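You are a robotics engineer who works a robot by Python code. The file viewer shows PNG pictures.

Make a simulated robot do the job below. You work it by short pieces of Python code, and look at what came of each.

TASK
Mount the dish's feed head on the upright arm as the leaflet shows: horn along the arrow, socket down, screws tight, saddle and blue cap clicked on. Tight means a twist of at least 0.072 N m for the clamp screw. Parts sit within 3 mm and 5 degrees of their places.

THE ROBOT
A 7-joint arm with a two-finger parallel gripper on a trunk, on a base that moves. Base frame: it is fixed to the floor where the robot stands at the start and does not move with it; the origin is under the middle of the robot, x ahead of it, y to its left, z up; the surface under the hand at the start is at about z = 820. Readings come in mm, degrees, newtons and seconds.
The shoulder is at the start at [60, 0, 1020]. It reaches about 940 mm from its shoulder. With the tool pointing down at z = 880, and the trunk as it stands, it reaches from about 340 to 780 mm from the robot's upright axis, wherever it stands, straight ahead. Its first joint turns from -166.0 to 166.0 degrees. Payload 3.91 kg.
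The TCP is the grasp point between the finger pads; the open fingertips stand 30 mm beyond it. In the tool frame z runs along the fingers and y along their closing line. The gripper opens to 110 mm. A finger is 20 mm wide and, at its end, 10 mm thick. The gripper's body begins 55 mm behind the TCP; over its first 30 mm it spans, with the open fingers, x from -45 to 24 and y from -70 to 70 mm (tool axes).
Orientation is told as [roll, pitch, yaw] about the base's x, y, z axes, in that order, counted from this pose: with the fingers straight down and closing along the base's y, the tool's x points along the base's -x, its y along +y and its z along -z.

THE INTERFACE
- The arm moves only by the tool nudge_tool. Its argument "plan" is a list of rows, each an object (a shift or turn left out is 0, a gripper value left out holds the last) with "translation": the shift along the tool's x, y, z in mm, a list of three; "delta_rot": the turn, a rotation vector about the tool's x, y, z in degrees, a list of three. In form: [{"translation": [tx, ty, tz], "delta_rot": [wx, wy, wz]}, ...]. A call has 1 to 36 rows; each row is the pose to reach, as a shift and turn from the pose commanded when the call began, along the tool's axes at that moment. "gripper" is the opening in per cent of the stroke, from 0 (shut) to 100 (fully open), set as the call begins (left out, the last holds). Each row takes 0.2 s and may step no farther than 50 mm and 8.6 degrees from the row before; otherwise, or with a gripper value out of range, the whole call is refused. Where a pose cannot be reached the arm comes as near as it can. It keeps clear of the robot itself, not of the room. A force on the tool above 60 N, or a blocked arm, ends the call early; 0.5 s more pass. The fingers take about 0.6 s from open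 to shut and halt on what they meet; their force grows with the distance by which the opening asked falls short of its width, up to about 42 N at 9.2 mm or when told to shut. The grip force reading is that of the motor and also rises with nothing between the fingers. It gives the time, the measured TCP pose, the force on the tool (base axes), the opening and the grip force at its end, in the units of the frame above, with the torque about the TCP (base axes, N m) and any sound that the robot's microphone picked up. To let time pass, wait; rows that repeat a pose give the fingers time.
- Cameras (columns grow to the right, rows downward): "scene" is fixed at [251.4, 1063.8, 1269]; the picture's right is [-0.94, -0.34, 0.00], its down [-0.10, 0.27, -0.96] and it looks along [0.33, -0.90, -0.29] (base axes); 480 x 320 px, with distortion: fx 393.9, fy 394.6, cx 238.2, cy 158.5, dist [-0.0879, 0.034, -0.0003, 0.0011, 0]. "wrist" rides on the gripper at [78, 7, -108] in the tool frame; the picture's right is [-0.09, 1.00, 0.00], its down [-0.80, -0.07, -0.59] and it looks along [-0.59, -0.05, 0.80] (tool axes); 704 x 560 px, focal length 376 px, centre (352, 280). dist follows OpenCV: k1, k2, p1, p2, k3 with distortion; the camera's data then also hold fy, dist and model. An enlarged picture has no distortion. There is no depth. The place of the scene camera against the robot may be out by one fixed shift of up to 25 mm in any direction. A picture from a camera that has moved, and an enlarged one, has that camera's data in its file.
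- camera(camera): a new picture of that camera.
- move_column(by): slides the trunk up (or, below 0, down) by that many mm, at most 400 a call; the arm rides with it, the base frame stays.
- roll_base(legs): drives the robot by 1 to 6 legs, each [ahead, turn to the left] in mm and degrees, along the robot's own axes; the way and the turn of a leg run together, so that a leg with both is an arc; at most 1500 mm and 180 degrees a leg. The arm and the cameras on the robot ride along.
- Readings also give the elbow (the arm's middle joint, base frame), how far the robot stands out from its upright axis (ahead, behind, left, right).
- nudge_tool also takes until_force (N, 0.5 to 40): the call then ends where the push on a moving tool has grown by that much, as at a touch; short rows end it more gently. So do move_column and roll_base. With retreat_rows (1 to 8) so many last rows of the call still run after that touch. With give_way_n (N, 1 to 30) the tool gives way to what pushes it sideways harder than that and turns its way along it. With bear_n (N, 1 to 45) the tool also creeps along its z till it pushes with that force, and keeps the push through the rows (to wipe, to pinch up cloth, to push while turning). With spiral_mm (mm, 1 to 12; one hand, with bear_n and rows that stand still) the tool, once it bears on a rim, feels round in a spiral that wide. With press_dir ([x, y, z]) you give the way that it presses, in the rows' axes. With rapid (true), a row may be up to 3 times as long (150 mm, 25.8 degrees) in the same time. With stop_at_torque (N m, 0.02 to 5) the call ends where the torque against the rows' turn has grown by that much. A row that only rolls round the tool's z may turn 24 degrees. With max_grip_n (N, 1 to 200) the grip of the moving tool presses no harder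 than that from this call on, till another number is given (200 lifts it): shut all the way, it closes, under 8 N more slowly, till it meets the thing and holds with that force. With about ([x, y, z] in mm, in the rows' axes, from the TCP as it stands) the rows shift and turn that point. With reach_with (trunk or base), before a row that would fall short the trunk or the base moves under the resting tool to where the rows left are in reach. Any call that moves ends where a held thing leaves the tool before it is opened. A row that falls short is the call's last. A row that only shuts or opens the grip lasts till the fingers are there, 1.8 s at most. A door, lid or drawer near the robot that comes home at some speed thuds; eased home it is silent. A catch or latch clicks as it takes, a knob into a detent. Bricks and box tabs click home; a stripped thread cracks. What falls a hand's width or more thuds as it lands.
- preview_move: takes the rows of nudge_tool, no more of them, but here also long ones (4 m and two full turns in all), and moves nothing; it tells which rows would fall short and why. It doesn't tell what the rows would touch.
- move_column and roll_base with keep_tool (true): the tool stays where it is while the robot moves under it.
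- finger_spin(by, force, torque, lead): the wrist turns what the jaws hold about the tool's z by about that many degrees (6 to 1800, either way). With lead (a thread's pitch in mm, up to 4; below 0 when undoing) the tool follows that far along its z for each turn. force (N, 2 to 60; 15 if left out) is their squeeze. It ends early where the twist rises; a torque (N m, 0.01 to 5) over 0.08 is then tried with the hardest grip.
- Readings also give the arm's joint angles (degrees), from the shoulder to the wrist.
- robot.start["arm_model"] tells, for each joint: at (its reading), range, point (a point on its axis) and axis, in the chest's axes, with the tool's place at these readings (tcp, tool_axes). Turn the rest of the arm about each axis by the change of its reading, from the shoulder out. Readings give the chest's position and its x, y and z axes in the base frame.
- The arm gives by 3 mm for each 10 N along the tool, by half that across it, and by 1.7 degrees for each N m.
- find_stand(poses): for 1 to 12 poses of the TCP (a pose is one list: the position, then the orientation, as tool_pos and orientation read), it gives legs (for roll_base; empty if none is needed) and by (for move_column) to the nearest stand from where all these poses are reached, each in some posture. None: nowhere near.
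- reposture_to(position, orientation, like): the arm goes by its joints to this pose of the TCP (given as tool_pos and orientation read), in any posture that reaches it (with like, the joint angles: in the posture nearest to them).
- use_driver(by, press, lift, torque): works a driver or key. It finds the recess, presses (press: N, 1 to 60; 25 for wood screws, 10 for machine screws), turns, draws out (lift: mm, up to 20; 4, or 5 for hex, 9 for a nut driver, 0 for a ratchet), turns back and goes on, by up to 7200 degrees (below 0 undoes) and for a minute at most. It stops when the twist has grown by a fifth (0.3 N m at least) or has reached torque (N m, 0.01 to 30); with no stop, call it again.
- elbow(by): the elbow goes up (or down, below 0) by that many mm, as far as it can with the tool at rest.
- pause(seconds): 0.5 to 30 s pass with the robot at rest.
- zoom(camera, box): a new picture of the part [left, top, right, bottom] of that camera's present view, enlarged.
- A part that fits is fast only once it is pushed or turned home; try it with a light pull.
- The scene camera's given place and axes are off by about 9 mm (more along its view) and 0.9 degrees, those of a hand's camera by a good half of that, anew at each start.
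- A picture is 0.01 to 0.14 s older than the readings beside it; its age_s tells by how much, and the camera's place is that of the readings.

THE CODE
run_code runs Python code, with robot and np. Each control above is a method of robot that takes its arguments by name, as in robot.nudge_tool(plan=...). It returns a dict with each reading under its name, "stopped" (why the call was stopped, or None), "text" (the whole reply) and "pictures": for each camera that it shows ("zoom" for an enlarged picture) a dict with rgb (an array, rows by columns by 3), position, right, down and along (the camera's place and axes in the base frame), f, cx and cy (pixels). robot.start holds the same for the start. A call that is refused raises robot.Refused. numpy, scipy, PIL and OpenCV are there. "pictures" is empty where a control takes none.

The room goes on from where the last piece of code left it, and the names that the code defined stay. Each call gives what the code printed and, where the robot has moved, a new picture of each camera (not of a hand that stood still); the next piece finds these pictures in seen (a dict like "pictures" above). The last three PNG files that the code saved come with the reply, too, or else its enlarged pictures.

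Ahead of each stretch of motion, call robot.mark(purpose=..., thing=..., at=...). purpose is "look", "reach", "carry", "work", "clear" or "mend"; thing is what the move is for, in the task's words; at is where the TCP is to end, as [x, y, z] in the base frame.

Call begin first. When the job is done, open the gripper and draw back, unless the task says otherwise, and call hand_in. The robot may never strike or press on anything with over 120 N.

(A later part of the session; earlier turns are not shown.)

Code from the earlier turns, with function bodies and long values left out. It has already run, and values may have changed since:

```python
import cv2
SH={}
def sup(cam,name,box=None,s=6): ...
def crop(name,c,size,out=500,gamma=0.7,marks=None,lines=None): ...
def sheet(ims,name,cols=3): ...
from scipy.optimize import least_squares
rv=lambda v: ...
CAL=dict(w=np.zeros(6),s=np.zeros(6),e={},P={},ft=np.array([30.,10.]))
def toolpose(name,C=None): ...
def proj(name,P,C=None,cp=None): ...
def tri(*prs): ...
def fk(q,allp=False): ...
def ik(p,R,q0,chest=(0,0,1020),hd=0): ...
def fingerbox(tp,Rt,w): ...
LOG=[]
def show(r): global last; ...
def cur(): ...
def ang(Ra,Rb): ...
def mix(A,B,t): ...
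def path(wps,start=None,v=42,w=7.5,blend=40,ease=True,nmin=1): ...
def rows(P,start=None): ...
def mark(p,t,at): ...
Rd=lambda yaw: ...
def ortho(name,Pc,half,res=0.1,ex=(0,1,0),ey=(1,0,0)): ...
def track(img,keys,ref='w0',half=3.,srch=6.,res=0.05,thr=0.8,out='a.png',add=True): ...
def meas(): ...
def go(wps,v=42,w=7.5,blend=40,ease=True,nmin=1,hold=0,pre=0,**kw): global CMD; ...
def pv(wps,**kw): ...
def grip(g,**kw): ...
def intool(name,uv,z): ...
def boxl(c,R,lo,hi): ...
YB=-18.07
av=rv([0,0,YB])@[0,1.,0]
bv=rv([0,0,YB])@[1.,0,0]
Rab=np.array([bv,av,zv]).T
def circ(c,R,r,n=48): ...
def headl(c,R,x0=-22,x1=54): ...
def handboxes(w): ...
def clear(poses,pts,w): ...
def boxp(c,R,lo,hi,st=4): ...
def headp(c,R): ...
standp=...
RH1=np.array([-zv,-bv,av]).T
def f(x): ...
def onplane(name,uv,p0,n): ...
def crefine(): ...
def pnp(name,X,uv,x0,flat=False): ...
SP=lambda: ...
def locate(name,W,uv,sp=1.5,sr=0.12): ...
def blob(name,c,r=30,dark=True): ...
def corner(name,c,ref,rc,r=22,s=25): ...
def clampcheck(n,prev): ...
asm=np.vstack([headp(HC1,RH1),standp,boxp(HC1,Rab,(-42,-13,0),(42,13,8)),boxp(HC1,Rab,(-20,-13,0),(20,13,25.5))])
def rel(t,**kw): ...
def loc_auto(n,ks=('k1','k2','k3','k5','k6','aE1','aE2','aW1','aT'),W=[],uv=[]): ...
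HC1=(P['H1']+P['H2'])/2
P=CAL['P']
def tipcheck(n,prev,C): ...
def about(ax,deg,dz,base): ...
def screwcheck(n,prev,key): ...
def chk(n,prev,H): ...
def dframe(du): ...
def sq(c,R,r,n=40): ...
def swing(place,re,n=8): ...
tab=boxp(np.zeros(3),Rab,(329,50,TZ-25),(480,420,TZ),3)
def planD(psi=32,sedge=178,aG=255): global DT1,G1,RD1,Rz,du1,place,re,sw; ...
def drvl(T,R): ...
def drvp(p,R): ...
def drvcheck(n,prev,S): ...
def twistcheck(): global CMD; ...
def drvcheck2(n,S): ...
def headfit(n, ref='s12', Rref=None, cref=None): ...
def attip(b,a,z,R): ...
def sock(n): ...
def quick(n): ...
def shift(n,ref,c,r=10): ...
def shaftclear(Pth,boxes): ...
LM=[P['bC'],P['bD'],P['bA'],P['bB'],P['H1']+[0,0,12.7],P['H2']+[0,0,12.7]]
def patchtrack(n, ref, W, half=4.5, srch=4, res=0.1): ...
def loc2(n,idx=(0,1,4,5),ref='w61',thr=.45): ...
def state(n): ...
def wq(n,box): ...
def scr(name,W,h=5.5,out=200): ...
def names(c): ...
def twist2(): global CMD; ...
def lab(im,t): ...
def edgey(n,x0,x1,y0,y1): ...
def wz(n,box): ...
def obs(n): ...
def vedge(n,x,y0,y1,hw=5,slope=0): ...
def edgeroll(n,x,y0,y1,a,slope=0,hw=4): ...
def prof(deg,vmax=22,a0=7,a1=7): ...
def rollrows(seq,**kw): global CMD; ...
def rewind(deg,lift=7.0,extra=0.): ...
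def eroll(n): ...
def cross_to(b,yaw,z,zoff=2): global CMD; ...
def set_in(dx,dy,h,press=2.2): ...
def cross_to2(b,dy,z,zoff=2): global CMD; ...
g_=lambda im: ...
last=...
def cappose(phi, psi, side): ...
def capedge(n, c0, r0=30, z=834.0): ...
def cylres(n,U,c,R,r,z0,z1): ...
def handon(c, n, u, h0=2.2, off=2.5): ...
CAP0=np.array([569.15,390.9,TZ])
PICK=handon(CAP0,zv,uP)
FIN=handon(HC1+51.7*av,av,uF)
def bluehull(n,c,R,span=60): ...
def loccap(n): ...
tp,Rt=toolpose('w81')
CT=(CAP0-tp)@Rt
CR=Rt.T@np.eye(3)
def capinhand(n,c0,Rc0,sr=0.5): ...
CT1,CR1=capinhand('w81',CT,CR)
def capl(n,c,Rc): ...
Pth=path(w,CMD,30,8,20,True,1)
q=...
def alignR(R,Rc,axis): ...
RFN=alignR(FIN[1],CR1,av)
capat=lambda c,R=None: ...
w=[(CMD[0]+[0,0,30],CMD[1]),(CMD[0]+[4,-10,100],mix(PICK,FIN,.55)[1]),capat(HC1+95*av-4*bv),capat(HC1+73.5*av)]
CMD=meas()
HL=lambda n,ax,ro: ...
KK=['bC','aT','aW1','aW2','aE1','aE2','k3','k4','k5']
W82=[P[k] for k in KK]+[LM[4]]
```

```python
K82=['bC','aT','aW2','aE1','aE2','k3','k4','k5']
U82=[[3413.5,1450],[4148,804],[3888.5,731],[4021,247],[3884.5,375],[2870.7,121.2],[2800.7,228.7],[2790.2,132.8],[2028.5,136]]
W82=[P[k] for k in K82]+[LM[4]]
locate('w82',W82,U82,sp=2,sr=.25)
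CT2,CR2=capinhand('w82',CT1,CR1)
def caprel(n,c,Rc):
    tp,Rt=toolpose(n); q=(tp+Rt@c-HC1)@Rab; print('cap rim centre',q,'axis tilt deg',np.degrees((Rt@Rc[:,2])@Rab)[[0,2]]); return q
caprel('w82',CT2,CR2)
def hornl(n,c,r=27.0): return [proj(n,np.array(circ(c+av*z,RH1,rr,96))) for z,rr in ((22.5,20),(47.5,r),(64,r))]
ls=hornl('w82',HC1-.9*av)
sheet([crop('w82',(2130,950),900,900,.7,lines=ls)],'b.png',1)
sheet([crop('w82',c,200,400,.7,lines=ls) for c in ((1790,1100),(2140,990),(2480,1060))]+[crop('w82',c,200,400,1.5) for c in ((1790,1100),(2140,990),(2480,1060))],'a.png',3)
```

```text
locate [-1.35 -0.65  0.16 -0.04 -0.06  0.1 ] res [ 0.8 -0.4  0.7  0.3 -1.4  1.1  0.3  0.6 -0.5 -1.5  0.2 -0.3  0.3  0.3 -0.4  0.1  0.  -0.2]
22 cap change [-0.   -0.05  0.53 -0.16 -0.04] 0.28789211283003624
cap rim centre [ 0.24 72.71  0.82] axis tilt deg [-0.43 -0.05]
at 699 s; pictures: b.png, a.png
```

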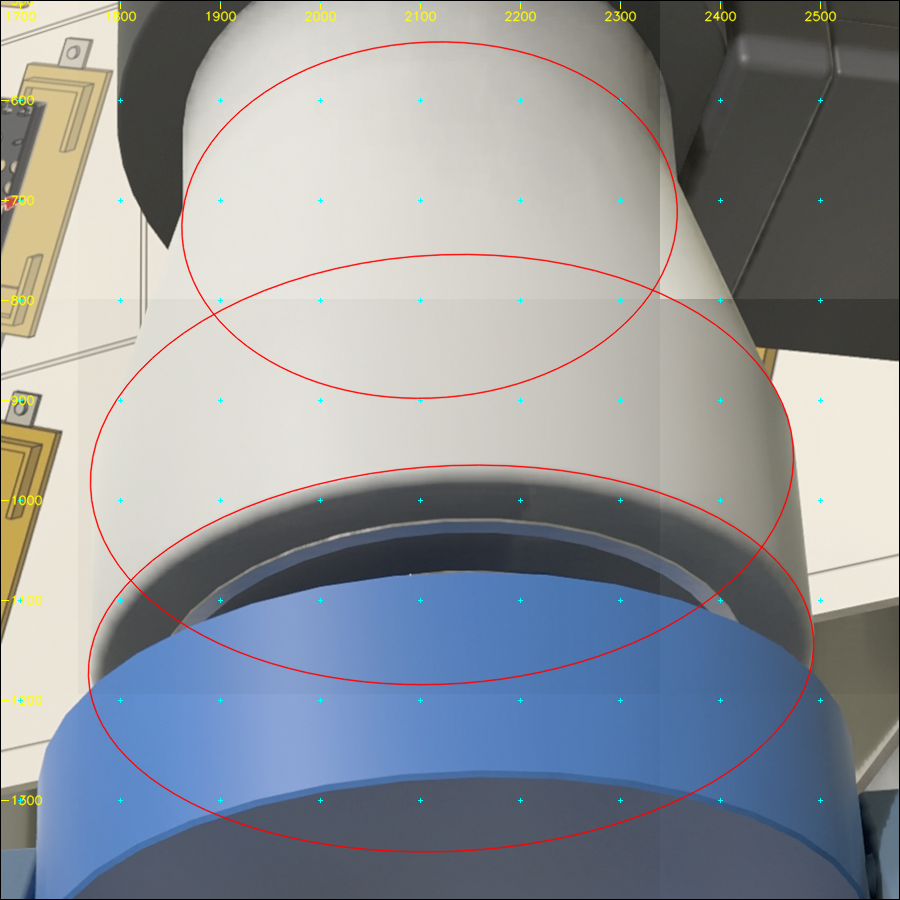

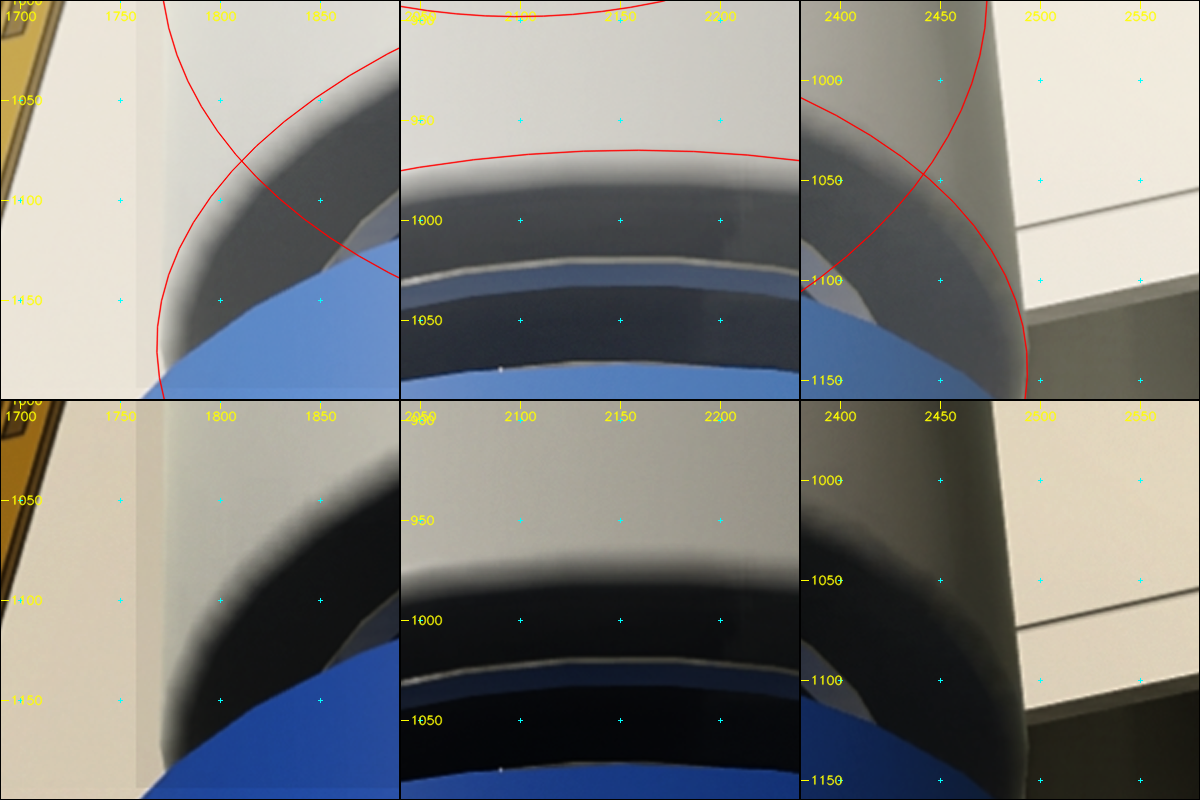

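```python
def loc3(n,ref='w82',Ws=None,half=40,srch=45):
    Ws=W82 if Ws is None else Ws
    G=lambda k:cv2.cvtColor(SH[k]['rgb'],cv2.COLOR_RGB2GRAY); A_,B_=G(ref),G(n); W=[];U=[]; sc=[]
    for x in Ws:
        u0=proj(ref,x); u1=proj(n,x); i0=np.round(u0).astype(int); i1=np.round(u1).astype(int); h2=half+srch
        if min(i0.min()-half,i1.min()-h2)<0 or max(i0[0]+half,i1[0]+h2)>=A_.shape[1]: continue
        m=cv2.matchTemplate(B_[i1[1]-h2:i1[1]+h2,i1[0]-h2:i1[0]+h2],A_[i0[1]-half:i0[1]+half,i0[0]-half:i0[0]+half],cv2.TM_CCOEFF_NORMED); _,s,_,l=cv2.minMaxLoc(m); sc.append(round(s,2))
        if s>.8 and 0<l[0]<2*srch and 0<l[1]<2*srch:
            pk=lambda a,b,c:.5*(a-c)/(a-2*b+c)
            d=np.array([l[0]+pk(*m[l[1],l[0]-1:l[0]+2]),l[1]+pk(*m[l[1]-1:l[1]+2,l[0]])])-srch; W.append(x); U.append(i1+d+u0-i0)
    print(sc); locate(n,W,U,sp=2,sr=.25)
# extra near marks on the saddle, from this view and their known planes
EX=[onplane('w82',np.array([2421.,186.]),HC1+12*av,av),onplane('w82',np.array([2809.,607.]),HC1+16*av,av),onplane('w82',np.array([2648.,866.]),HC1+16*av,av)]
print([((x-HC1)@Rab).round(1) for x in EX]); W83=W82+EX
CTm=(CT1+CT2)/2
CMD=mix(CMD,toolpose('w82'),.8)
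RFN=alignR(CMD[1],CR1,av)
r=go([(HC1+65.3*av-[0,0,.15]-RFN@CTm,RFN)],v=3,until_force=4)
sup('wrist','w83',[270,0,704,290]); CAL['e']['w83']=np.zeros(6); loc3('w83',Ws=W83); caprel('w83',CTm,CR1)
sheet([crop('w83',(2130,1050),1000,900,.7,lines=hornl('w83',HC1-.9*av)+capl('w83',CT1,CR1))],'b.png',1)
```

```text
[array([-42.5,  12. , -13.2]), array([-16.2,  16. , -53.9]), array([ 15.3,  16. , -54. ])]
rows 5
t: 699.9
tool_pos: [588.4, 321.1, 980.9]
orientation: [-81.3, 12.1, 17.8]
force: [0.0, 0.0, -0.2]
ft_torque: [-0.01, 0.01, -0.02]
width: 58.1
grip_force: 42.2
joint angles: [-61.7, 72.0, -39.5, 47.1, -36.5, 102.3, 9.5]
elbow: [259.1, 317.6, 1097.7]
joints allow a turn about the tool's z of: [190.0, -190.0]
robot x, y, heading: [1.6, -2.4, 0.2]
chest position: [0.2, 0.3, 1007.8]
aim [587.19 322.32 982.22] [-81.41  12.12  18.01] meas [588.08 321.93 980.97] [-81.36  12.13  17.77]
[0.97, 0.97, 1.0, 0.99, 0.98, 1.0, 0.99, 0.96, 0.99, 0.99, 0.87]
locate [-0.49  0.37 -0.45  0.05  0.01  0.01] res [ -0.1  -0.5   1.5  -1.5   1.6  -0.5   1.4  -1.1   0.3   0.3  -0.3   1.4   0.    1.    1.8  -3.    3.6   7.2   0.4  -0.9 -12.8  -2.7]
cap rim centre [-0.   65.65 -1.86] axis tilt deg [0.25 0.04]
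at 700 s; pictures: scene, wrist, b.png
```

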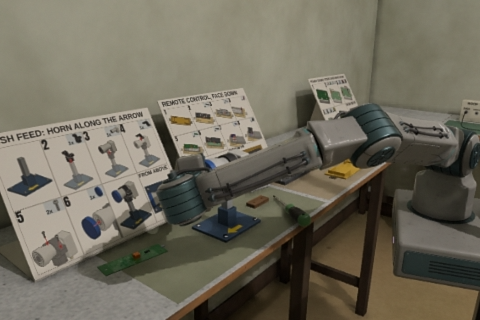

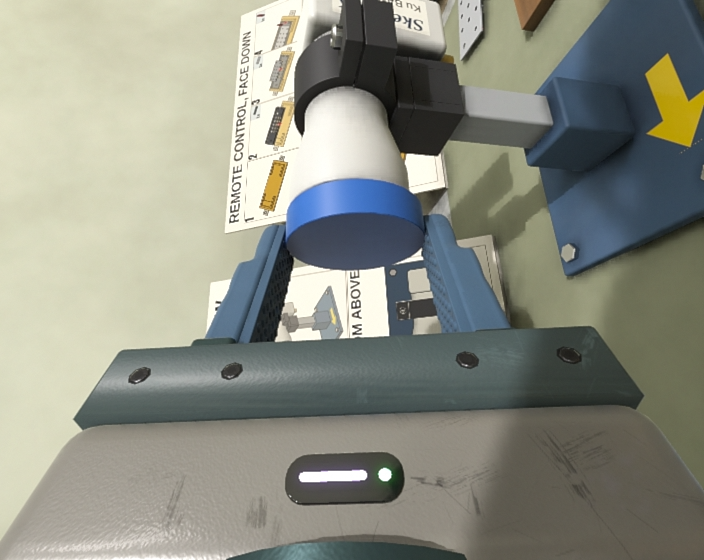

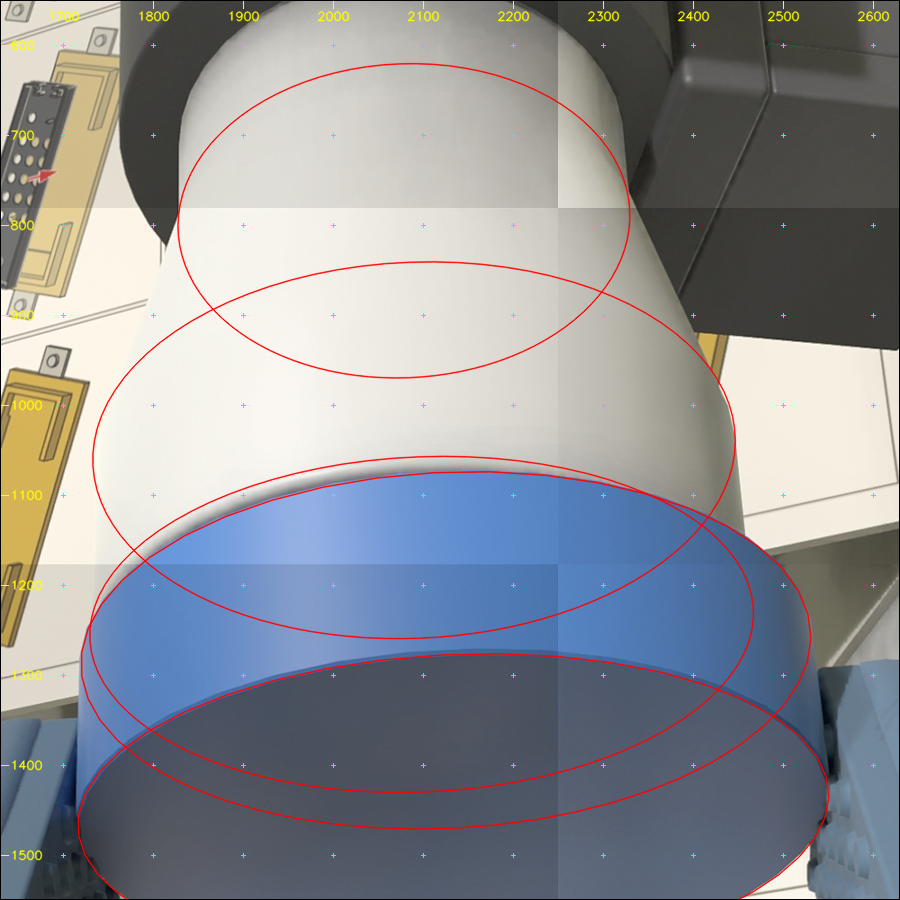

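```python
W83=W82+[EX[1]]
CAL['e']['w83']=np.zeros(6); loc3('w83',Ws=W83); q_=caprel('w83',CTm,CR1)
r=go([(CMD[0]+Rab@[-q_[0],-0.8,-.15-q_[2]],CMD[1])],v=.7,ease=False,hold=1)
sup('wrist','w84',[270,0,704,290]); CAL['e']['w84']=np.zeros(6); loc3('w84',Ws=W83); q_=caprel('w84',CTm,CR1)
sheet([crop('w84',(2130,1050),1000,900,1.3,lines=hornl('w84',HC1-.9*av)+capl('w84',CT1,CR1))],'b.png',1)
```

```text
[0.97, 0.97, 1.0, 0.99, 0.98, 1.0, 0.99, 0.96, 0.99]
locate [-0.72  0.36 -0.48  0.06 -0.03  0.05] res [-0.9 -0.2  0.3 -0.7  0.4  0.3  0.3 -0.4  0.2 -0.4 -0.4  0.7 -0.   0.1  0.5 -0.1 -0.9  0.8]
cap rim centre [-0.19 65.59 -1.88] axis tilt deg [0.21 0.06]
rows 4
t: 700.8
tool_pos: [587.6, 321.3, 981.6]
orientation: [-81.2, 12.1, 17.8]
force: [0.2, 0.3, 0.0]
ft_torque: [0.03, -0.03, 0.02]
width: 58.1
grip_force: 42.3
joint angles: [-61.7, 71.8, -39.6, 47.1, -36.6, 102.3, 9.3]
elbow: [257.5, 314.7, 1099.0]
joints allow a turn about the tool's z of: [190.0, -190.0]
robot x, y, heading: [1.6, -2.4, 0.2]
chest position: [0.2, 0.3, 1007.8]
aim [587.13 321.5  983.95] [-81.41  12.12  18.01] meas [588.25 322.26 982.2 ] [-81.29  12.04  17.8 ]
[0.96, 0.99, 1.0, 0.99, 0.99, 1.0, 0.99, 0.95, 1.0]
locate [-1.55  0.05  0.27 -0.02  0.08 -0.  ] res [-0.9 -0.1 -0.2 -0.5  0.5  0.6  0.5 -0.7  0.   0.3 -0.1 -0.5 -0.1  0.6 -0.1  0.4  0.1 -0.2]
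cap rim centre [-0.47 65.58  0.3 ] axis tilt deg [0.24 0.08]
at 701 s; pictures: scene, wrist, b.png
```

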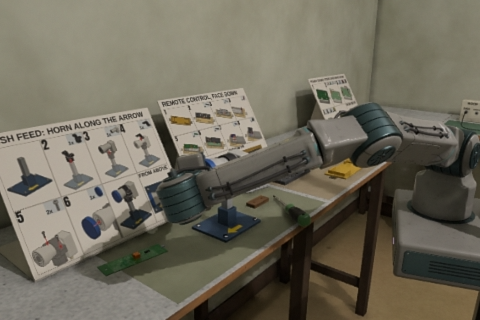

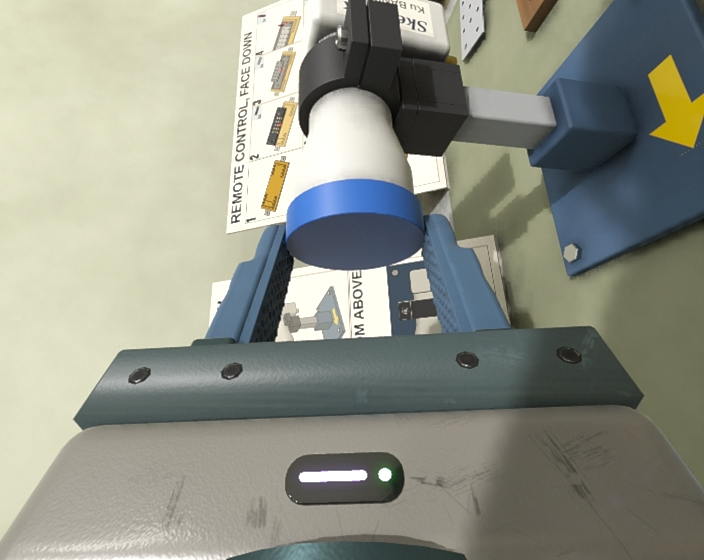

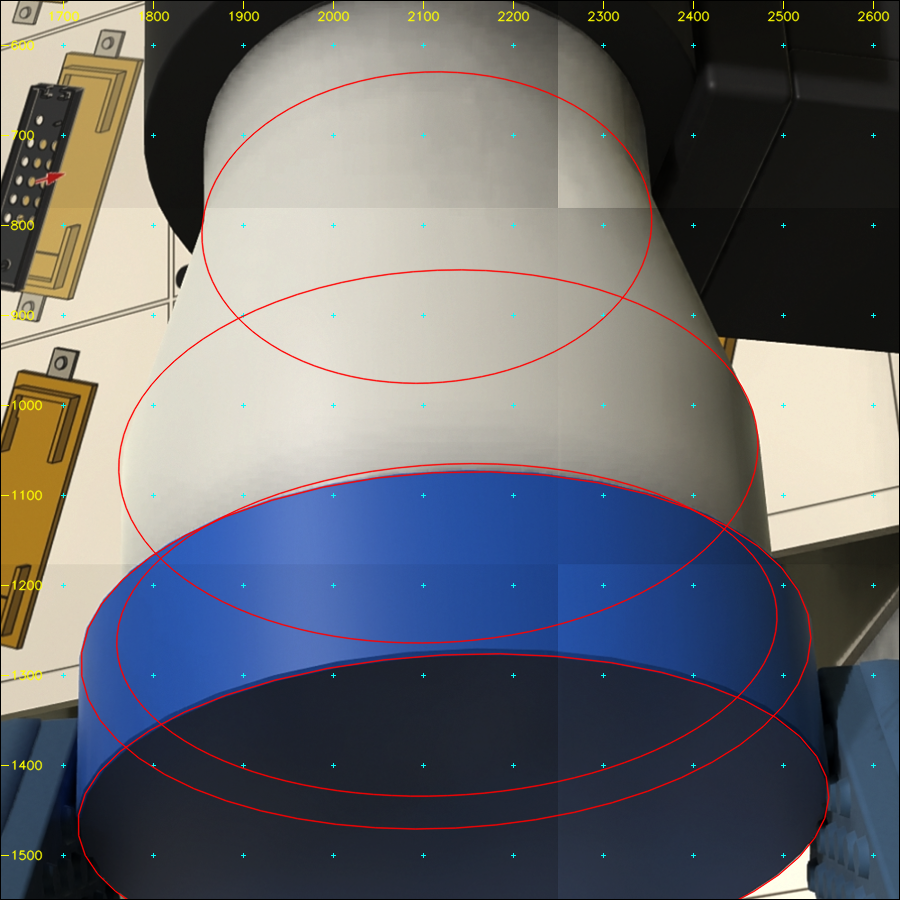

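```python
mark('work','blue cap',CMD[0]-14*av)
p1_=CMD[0]+Rab@[.35,0,-.2]
r=go([(p1_-2*av,CMD[1]),(p1_-17*av,CMD[1])],v=1.6,blend=.5,ease=False,until_force=10)
def capview(n):
    global CTn,CRn
    sup('wrist',n,[270,0,704,290]); CAL['e'][n]=np.zeros(6); loc3(n,ref='w84',Ws=W83); CTn,CRn=capinhand(n,CTm,CR1,sr=2); q=caprel(n,CTn,CRn)
    print('force bav',np.array(last['force'])@Rab)
    sheet([crop(n,(2200,850),1700,1100,.9,lines=hornl(n,HC1-.9*av)[:2]+capl(n,CTn,CRn))],'b.png',1); return q
q_=capview('w85')
```

```text
rows 11
t: 703.3
tool_pos: [583.5, 309.0, 982.3]
orientation: [-81.1, 12.0, 18.2]
force: [5.9, 7.3, 0.8]
ft_torque: [0.04, -0.02, 0.16]
width: 58.1
grip_force: 41.9
joint angles: [-63.4, 69.0, -39.8, 54.0, -36.9, 98.7, 11.6]
elbow: [245.9, 319.2, 1117.1]
joints allow a turn about the tool's z of: [200.0, -190.0]
robot x, y, heading: [1.7, -2.4, 0.3]
chest position: [0.8, 1.8, 1008.1]
aim [582.19 305.23 983.75] [-81.41  12.12  18.01] meas [583.15 309.93 981.7 ] [-81.24  12.03  18.32]
[0.89, 0.98, 0.99, 1.0, 0.94, 0.98, 0.99, 0.79, 0.99]
locate [ 0.1  -0.05  0.5  -0.04  0.11 -0.02] res [-2.2 -0.8 -0.2 -1.6  1.6  1.   0.3 -1.2 -0.4  0.3  0.1 -0.5  0.4  1.2 -0.   1.7]
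33 cap change [-0.07 -0.09  0.38 -0.14  0.28] 0.27730032027784546
cap rim centre [ 0.33 52.28 -0.47] axis tilt deg [-0.09 -0.2 ]
force bav [3.34 8.77 0.8 ]
at 705 s; pictures: scene, wrist, b.png
```

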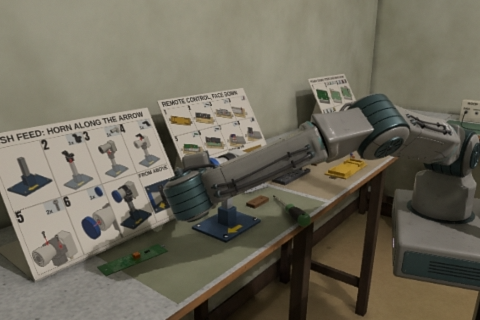

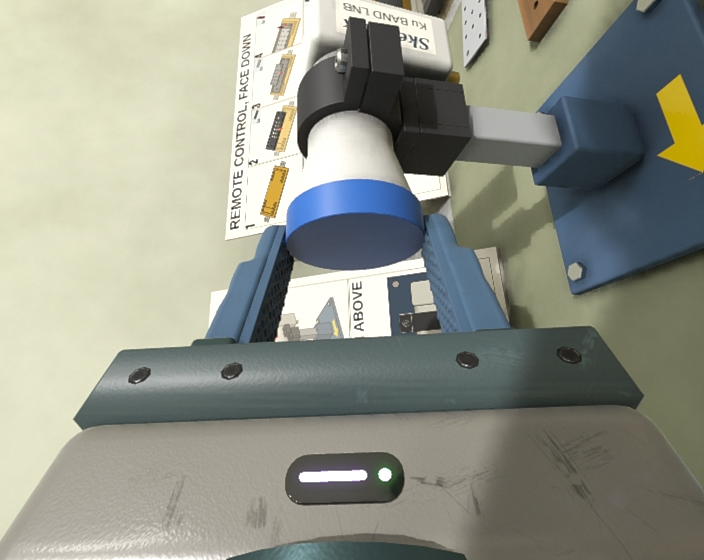

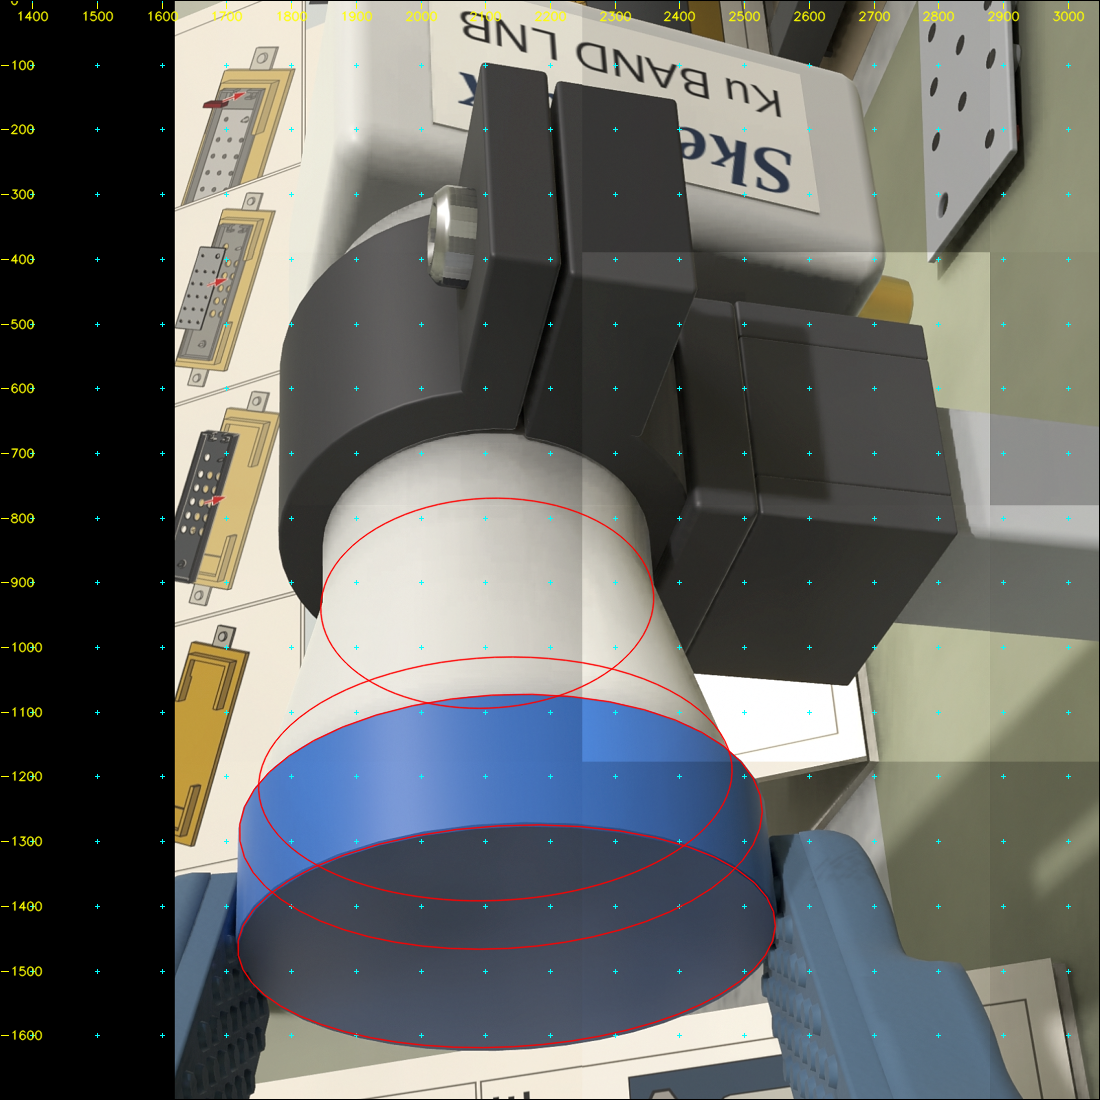

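```python
print([(l['t'],l['force'],l['tool_pos'][2]) for l in LOG if 9<l['t']<15])
def headpt(ax,ro,q): return HC1+ax*av+rv(av*ro)@Rab@q
def labpt(n,uv,ax,ro):
    X=onplane(n,np.array(uv,float),headpt(ax,ro,[-22.2,0,0]),rv(av*ro)@bv); return Rab.T@rv(av*-ro)@(X-HC1-ax*av)
q1=labpt('w85',[2615,329],-.9,-5.); q2=labpt('w85',[2018,191],-.9,-5.); print(q1,q2)
sheet([crop(n,proj(n,headpt(-.9,-5,q)),100,350,1.5,marks=[proj(n,headpt(-.9,-5,q))]) for q in (q1,q2) for n in ('w83','w84','w85')],'a.png',3)
```

```text
[(9.6, [0.4, 0.2, -0.8], 994.6), (12.7, [-0.1, 3.3, -2.4], 963.6), (13.2, [1.7, 2.7, 6.9], 963.6), (13.8, [1.2, 3.7, -3.6], 963.6)]
[-22.2  -27.46 -38.76] [-22.2  -26.94  10.98]
at 705 s; pictures: a.png
```

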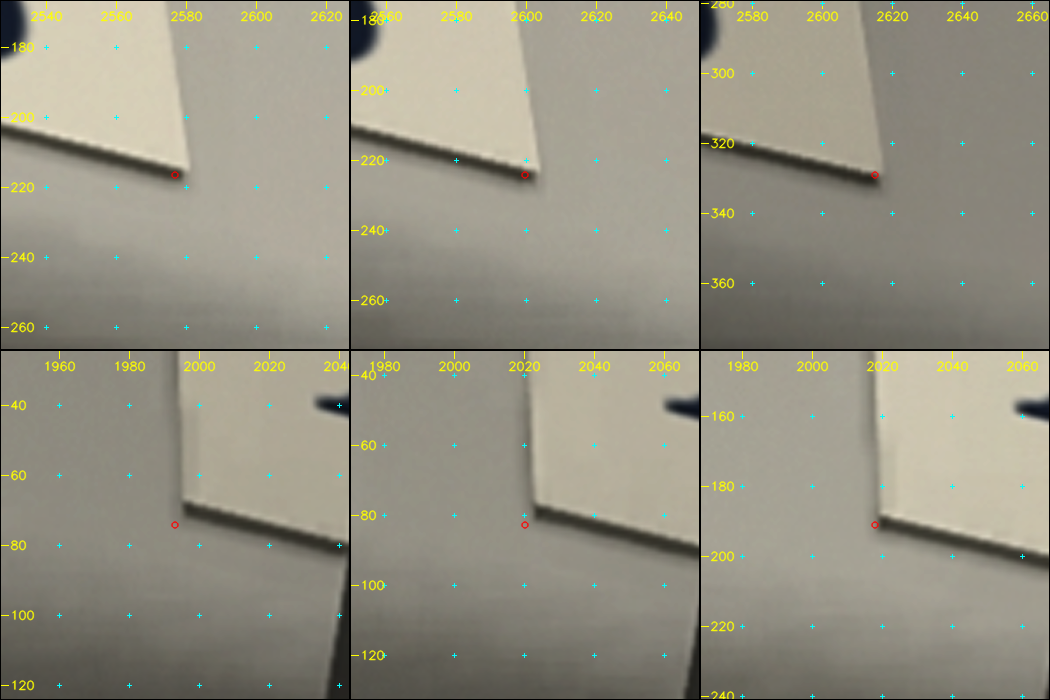

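```python
LQ=[labpt('w84',[2603.5,223.3],-.9,-5.),labpt('w84',[2023,77],-.9,-5.)]
def headstate(n,ax0=-.9,ro0=-5.,half=30,srch=45):
    G=lambda k:cv2.cvtColor(SH[k]['rgb'],cv2.COLOR_RGB2GRAY); A_,B_=G('w84'),G(n); U=[]
    for q in LQ:
        u0=proj('w84',headpt(-.9,-5,q)); u1=proj(n,headpt(ax0,ro0,q)); i0=np.round(u0).astype(int); i1=np.round(u1).astype(int); h2=half+srch
        m=cv2.matchTemplate(B_[i1[1]-h2:i1[1]+h2,i1[0]-h2:i1[0]+h2],A_[i0[1]-half:i0[1]+half,i0[0]-half:i0[0]+half],cv2.TM_CCOEFF_NORMED); _,s,_,l=cv2.minMaxLoc(m); U.append(i1+np.array(l)-srch+u0-i0); print(round(s,2),end=' ')
    s=least_squares(lambda x:(proj(n,np.array([headpt(x[0],x[1],q) for q in LQ]))-np.array(U)).ravel(),[ax0,ro0]); print('head axial, roll',s.x,s.fun.round(1)); return s.x
headstate('w85')
r=go([(CMD[0]-4.5*av,CMD[1])],v=1.1,ease=False,until_force=13)
if 'heard' in r['text']:
    r=go([(CMD[0]+7*av,CMD[1])],v=3.5,ease=False)
q_=capview('w86'); headstate('w86')
```

```text
0.99 0.98 head axial, roll [-0.59 -4.75] [ 2.8 -0.5  0.5  0. ]
rows 5
t: 709.7
tool_pos: [582.6, 307.7, 983.2]
orientation: [-81.3, 11.9, 18.5]
force: [10.9, 12.1, 1.2]
ft_torque: [0.01, -0.02, 0.2]
width: 58.1
grip_force: 41.3
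joint angles: [-63.7, 68.6, -39.8, 55.1, -37.1, 98.1, 12.0]
elbow: [245.3, 318.5, 1122.7]
joints allow a turn about the tool's z of: [200.0, -190.0]
robot x, y, heading: [1.7, -2.3, 0.2]
chest position: [1.4, 2.2, 1007.4]
heard: snap
aim [580.79 300.95 983.75] [-81.41  12.12  18.01] meas [583.22 308.71 981.91] [-81.26  11.88  18.49]
rows 3
t: 710.8
tool_pos: [583.0, 307.7, 983.2]
orientation: [-81.2, 12.1, 18.1]
force: [-0.3, 1.5, 0.1]
ft_torque: [0.02, -0.02, 0.15]
width: 58.1
grip_force: 42.2
joint angles: [-63.1, 69.3, -39.7, 53.5, -36.9, 99.0, 11.5]
elbow: [244.9, 316.6, 1115.9]
joints allow a turn about the tool's z of: [200.0, -190.0]
robot x, y, heading: [1.4, -2.3, 0.2]
chest position: [-1.4, 1.0, 1008.1]
aim [582.96 307.6  983.75] [-81.41  12.12  18.01] meas [583.79 308.97 982.5 ] [-81.22  12.08  18.02]
[0.87, 0.98, 0.99, 1.0, 0.96, 0.98, 0.99, 0.77, 0.99]
locate [-0.26 -0.77  0.35 -0.08  0.1   0.11] res [-2.6 -1.7  0.1 -1.4  1.9  1.1  0.4 -1.3  0.   0.1 -0.3  0.5  0.2  1.  -0.3  1.9]
33 cap change [-0.06 -0.1   0.26 -0.15  0.51] 0.3255967943559881
cap rim centre [ 0.77 50.94 -0.36] axis tilt deg [ 0.46 -0.38]
force bav [-0.75  1.33  0.1 ]
0.98 0.99 head axial, roll [-1.15 -4.76] [ 0.9 -0.1  0.1 -0.1]
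at 713 s; pictures: scene, wrist, b.png
```

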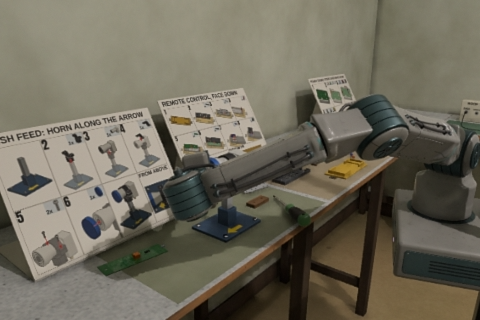

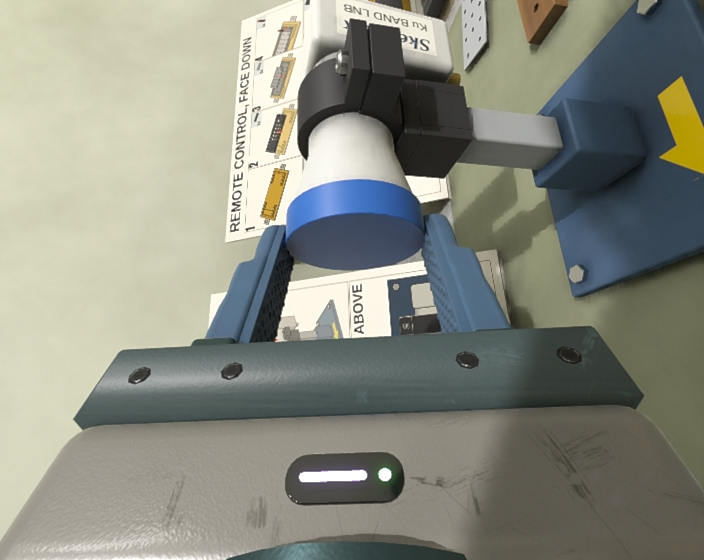

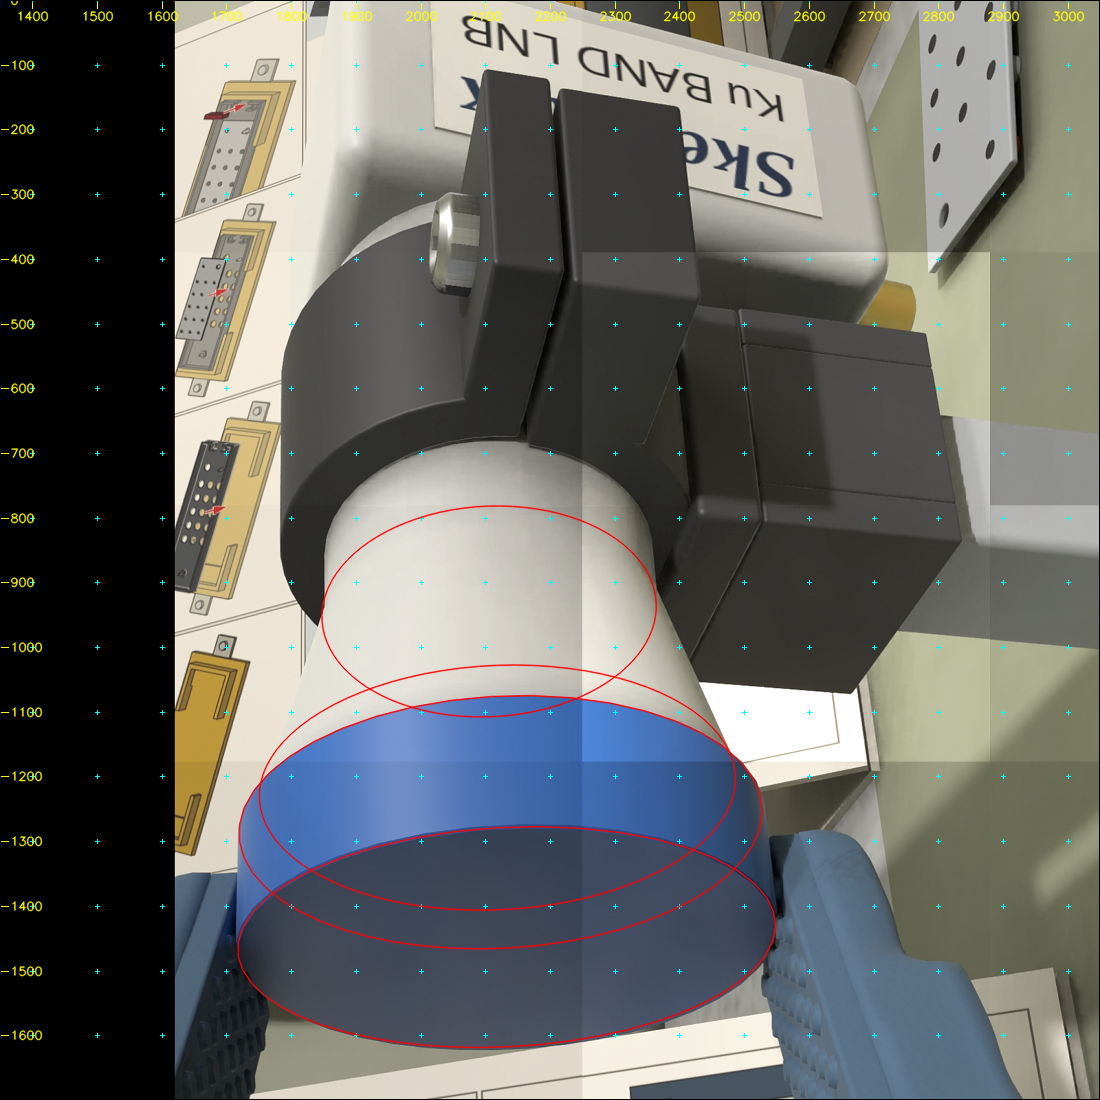

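```python
def twistA(deg,da=0.,base=None):
    base=base or CMD; c=base[0]+base[1]@CTm; Rr=rv(av*deg); return (c+Rr@(base[0]-c)+da*av,Rr@base[1])
mark('work','blue cap',CMD[0]+2*av)
r=go([twistA(0,2.4)],v=1.2,ease=False,hold=1); print('pull',np.array(r['force'])@Rab)
mark('mend','feed head',CMD[0])
r=go([twistA(2.4,-1.0)],w=.6,ease=False,hold=1); print('torque bav',np.array(r['ft_torque'])@Rab)
q_=capview('w87'); hs=headstate('w87')
```

```text
rows 4
t: 714.0
tool_pos: [583.1, 307.7, 983.1]
orientation: [-81.3, 12.1, 17.8]
force: [-3.8, -2.4, -0.2]
ft_torque: [-0.02, -0.04, 0.06]
width: 58.1
grip_force: 41.7
joint angles: [-62.9, 69.6, -39.7, 53.0, -36.9, 99.5, 11.3]
elbow: [245.7, 313.1, 1114.5]
joints allow a turn about the tool's z of: [190.0, -190.0]
robot x, y, heading: [1.6, -2.3, 0.2]
chest position: [-1.4, 0.6, 1008.2]
aim [583.71 309.89 983.75] [-81.41  12.12  18.01] meas [584.53 307.76 981.98] [-81.35  12.1   17.77]
pull [-2.87 -3.46 -0.2 ]
rows 6
t: 715.4
tool_pos: [583.5, 306.7, 982.0]
orientation: [-80.1, 13.7, 17.9]
force: [-3.8, -4.2, -1.0]
ft_torque: [-0.09, -0.06, 0.02]
width: 58.1
grip_force: 41.6
joint angles: [-62.5, 69.2, -39.1, 52.6, -36.5, 99.7, 9.7]
elbow: [248.7, 314.7, 1114.3]
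joints allow a turn about the tool's z of: [200.0, -190.0]
robot x, y, heading: [1.6, -2.3, 0.2]
chest position: [-1.3, 0.6, 1008.2]
aim [583.53 308.89 984.25] [-79.95  14.05  18.34] meas [584.53 308.26 981.75] [-80.12  13.67  17.95]
torque bav [-0.07 -0.08  0.02]
[0.89, 0.98, 0.99, 0.99, 0.97, 0.95, 0.99, 0.74, 0.99]
locate [-1.5  -0.38  0.43 -0.13  0.04 -0.  ] res [-1.5  0.2 -0.9 -1.2  1.6  1.1 -0.1 -2.  -0.2  0.8  0.1 -1.1  0.3  1.1  0.4  1.3]
33 cap change [-0.09 -0.09  0.41 -0.17  0.3 ] 0.24517775545473341
cap rim centre [ 0.77 50.8  -0.62] axis tilt deg [ 0.56 -0.34]
force bav [-2.31 -5.17 -1.  ]
0.99 0.99 head axial, roll [-1.28 -4.86] [-2.3  1.6 -2.5 -1.1]
at 718 s; pictures: scene, wrist, b.png
```

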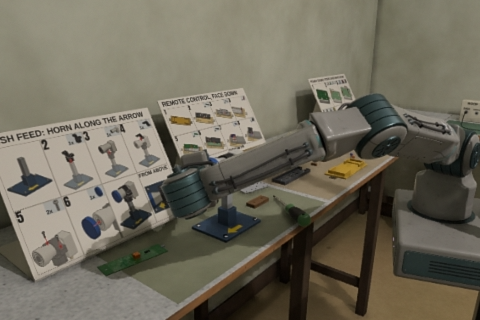

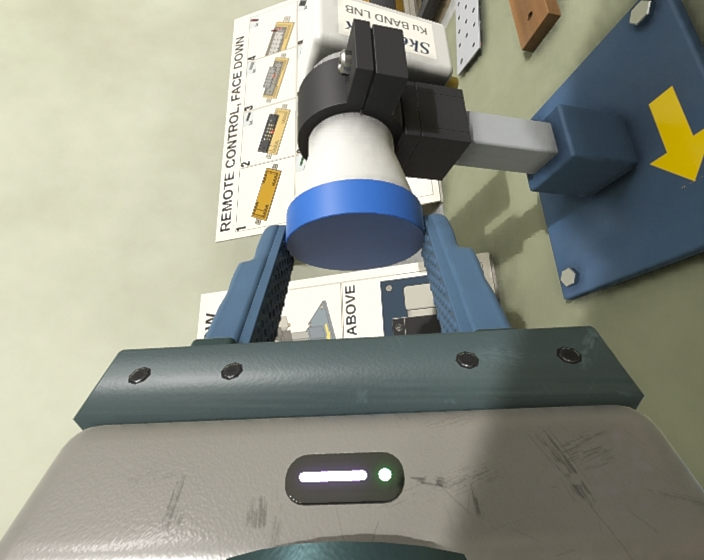

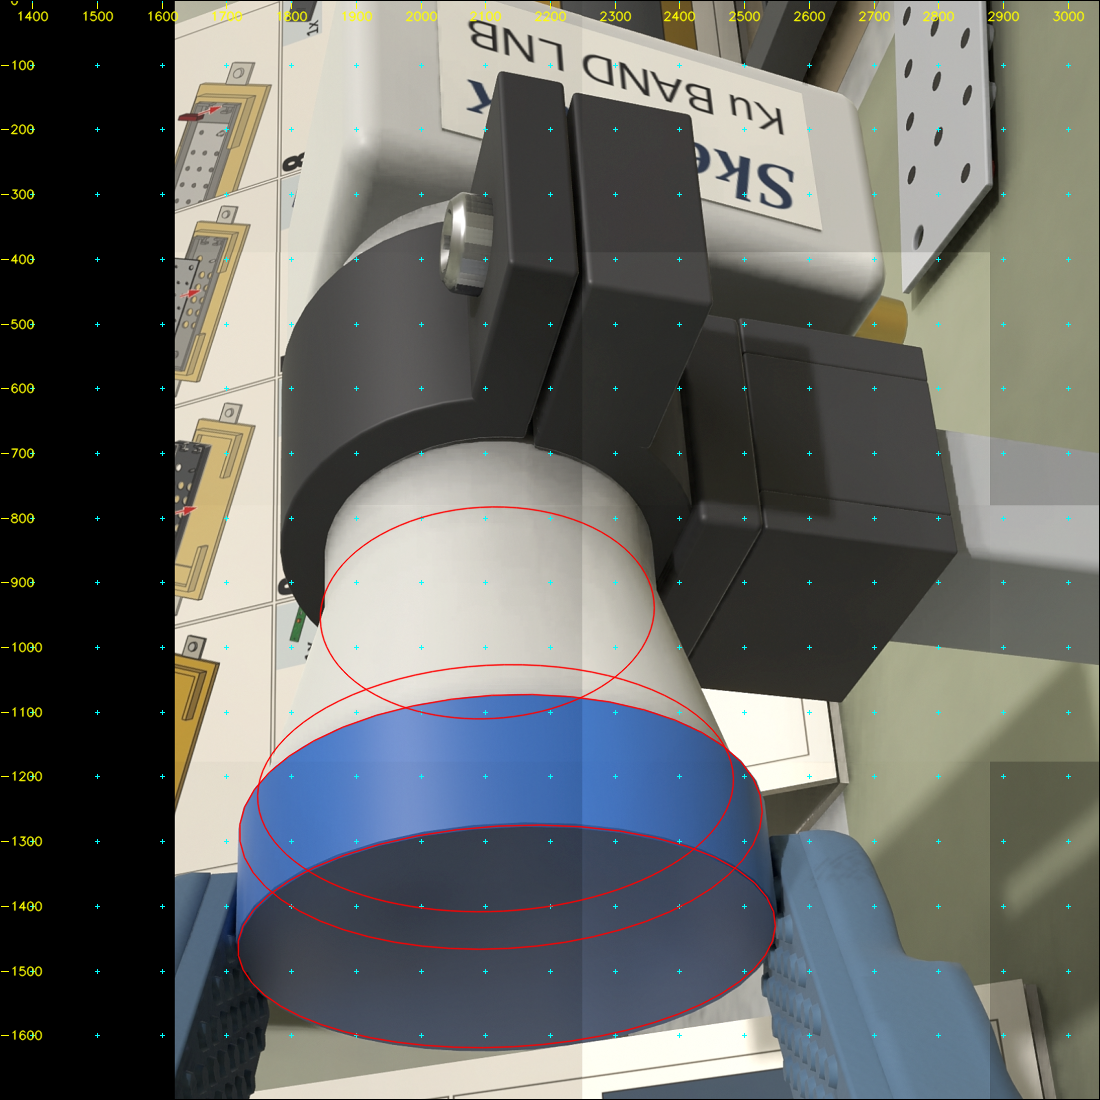

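```python
def boxgrip(ro,up=0.,a=-41.5): 
    Rr=rv(av*ro); return (HC1+a*av+Rr@np.array([0,0,up]),Rr@Rd(YB+90))
capp=np.array([p for z in (51,55,60,65) for rr in (10,20,29.5) for p in circ(HC1+z*av,RH1,rr,36)])
B0=boxgrip(-5,62)
w=[(CMD[0]+20*av-6*bv,CMD[1]),(HC1+Rab@[-35,100,85],mix(CMD,B0,.35)[1]),(HC1+Rab@[-12,-20,100],mix(CMD,B0,.9)[1]),B0]
Pth=path(w,CMD,30,8,18,True,1); print(len(Pth),ang(CMD[1],B0[1]))
Pd=[mix(Pth[i],Pth[i+1],t) for i in range(len(Pth)-1) for t in (0,.33,.66)]
for nm,pts in (('asm',asm),('cap',capp),('stand',standp)): print(nm,clear(Pd,pts,72).round(0))
print(np.array([clear([p],capp,72).min() for p in Pd]).round(0))
q=np.array(last['joint angles'])
for p,R in Pth[::2]+[Pth[-1]]:
    q,e=ik(p,R,q,chest=(0,0,1007)); print(((p-HC1)@Rab).round(),q.round(),round(e,1))
pv(w,v=30,w=8,blend=18)
```

```text
14 85.10842590635401
asm [ 75. 110. 115. 180.  10.  29.   9.  29.]
cap [ 71. 106. 111. 176.   7.  25.   5.  25.]
stand [117. 148. 149. 215.  43.  68.  36.  61.]
[ 7.  5.  7. 10. 10. 11. 11. 12. 14. 18. 21. 25. 29. 29. 29. 30. 28. 27. 27. 28. 29. 30. 32. 34. 38. 42. 46. 51. 56. 61. 67. 70. 73. 78. 79. 80. 82. 83. 84.]
[-15.  95.   5.] [-62.  70. -39.  49. -36. 102.   8.] 0.0
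[-25. 102.  39.] [-63.  61. -35.  54. -34.  96.   3.] 0.0
[-33.  98.  77.] [-63.  50. -31.  60. -30.  90.  -4.] 0.0
[-29.  67.  89.] [-60.  39. -28.  71. -26.  80. -11.] 0.0
[-21.  29.  94.] [-54.  30. -24.  80. -19.  72. -22.] 0.0
[-14.  -9.  98.] [-45.  23. -21.  85.  -8.  68. -38.] 0.0
[ -7. -37.  70.] [-37.  22. -18.  91.   2.  64. -52.] 0.0
[ -5. -42.  62.] [-35.  22. -17.  91.   4.  63. -54.] 0.0
14 every row is in reach
at 721 s; pictures: scene, wrist
```

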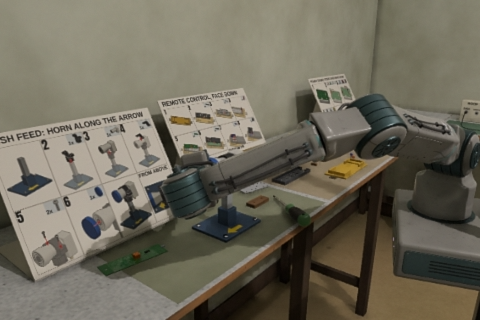

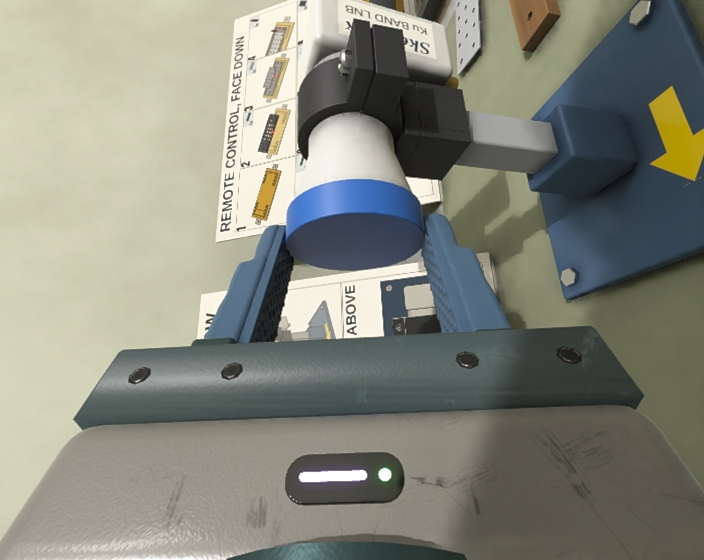

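```python
mark('clear','blue cap',B0[0])
r=go(w,v=30,w=8,blend=18,pre=2,gripper=65); CMD=meas()
def state2(n):
    im=SH[n]['rgb'][1100:1110,1418:1470].astype(float); w_=((im[...,0]-im[...,2])/(im[...,0]+im[...,2])).mean(0); w_=np.clip((w_-0.2)/0.12,0,1)
    i0=int(np.argmax(w_>=.99)); e=1418+i0+w_[i0:i0+27].sum()
    print(n,'t',last['t'],'socket edge %.2f'%e,'far top %.2f'%edgey(n,1298,1301,936,944),'near top %.2f'%edgey(n,1424,1427,967,977)); return e
def eroll2(n,ax_,ro_,y0=920):
    u=proj(n,np.array([headpt(ax_,ro_,[-21.3,-56.6,z]) for z in (18,-46)])); sl=(u[1,0]-u[0,0])/(u[1,1]-u[0,1])
    return edgeroll(n,u[0,0]+sl*(y0-u[0,1]),y0,1066,-57,slope=sl,hw=5)
quick('t48'); state2('t47'); state2('t48'); print(eroll2('t48',-1.2,-5))
sup('wrist','w88',[230,90,480,340]); CAL['e']['w88']=np.zeros(6)
LM[5]=P['H2']+[0,0,11.6]
sheet([scr('w88',LM[i],7,300) for i in (4,5)],'b.png',2)
sheet([crop('t48',(1360,1010),360,720,.6),crop('w88',(2130,1300),1500,720,.8,lines=HL('w88',-1.2,-5))],'a.png',2)
```

```text
rows 16
t: 725.4
tool_pos: [549.5, 188.5, 1039.0]
orientation: [-5.2, -0.1, 72.1]
force: [0.4, 0.4, -0.2]
ft_torque: [0.0, -0.02, -0.02]
width: 71.8
grip_force: 0.1
joint angles: [-33.3, 22.1, -14.6, 91.7, 2.6, 62.9, -53.1]
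elbow: [213.9, 88.2, 1344.6]
joints allow a turn about the tool's z of: [270.0, -130.0]
robot x, y, heading: [1.6, -2.3, 0.2]
chest position: [-0.9, 0.9, 1008.2]
aim [ 550.27  187.73 1041.12] [-5.    0.   71.93] meas [ 549.96  188.89 1039.85] [-5.08  0.01 71.92]
t47 t 725.4 socket edge 1425.89 far top 941.58 near top 973.10
t48 t 725.4 socket edge 1426.65 far top 941.76 near top 973.23
(-4.91, 0.05, [1495.7, 1482.4])
at 725 s; pictures: scene, wrist, b.png, a.png
```

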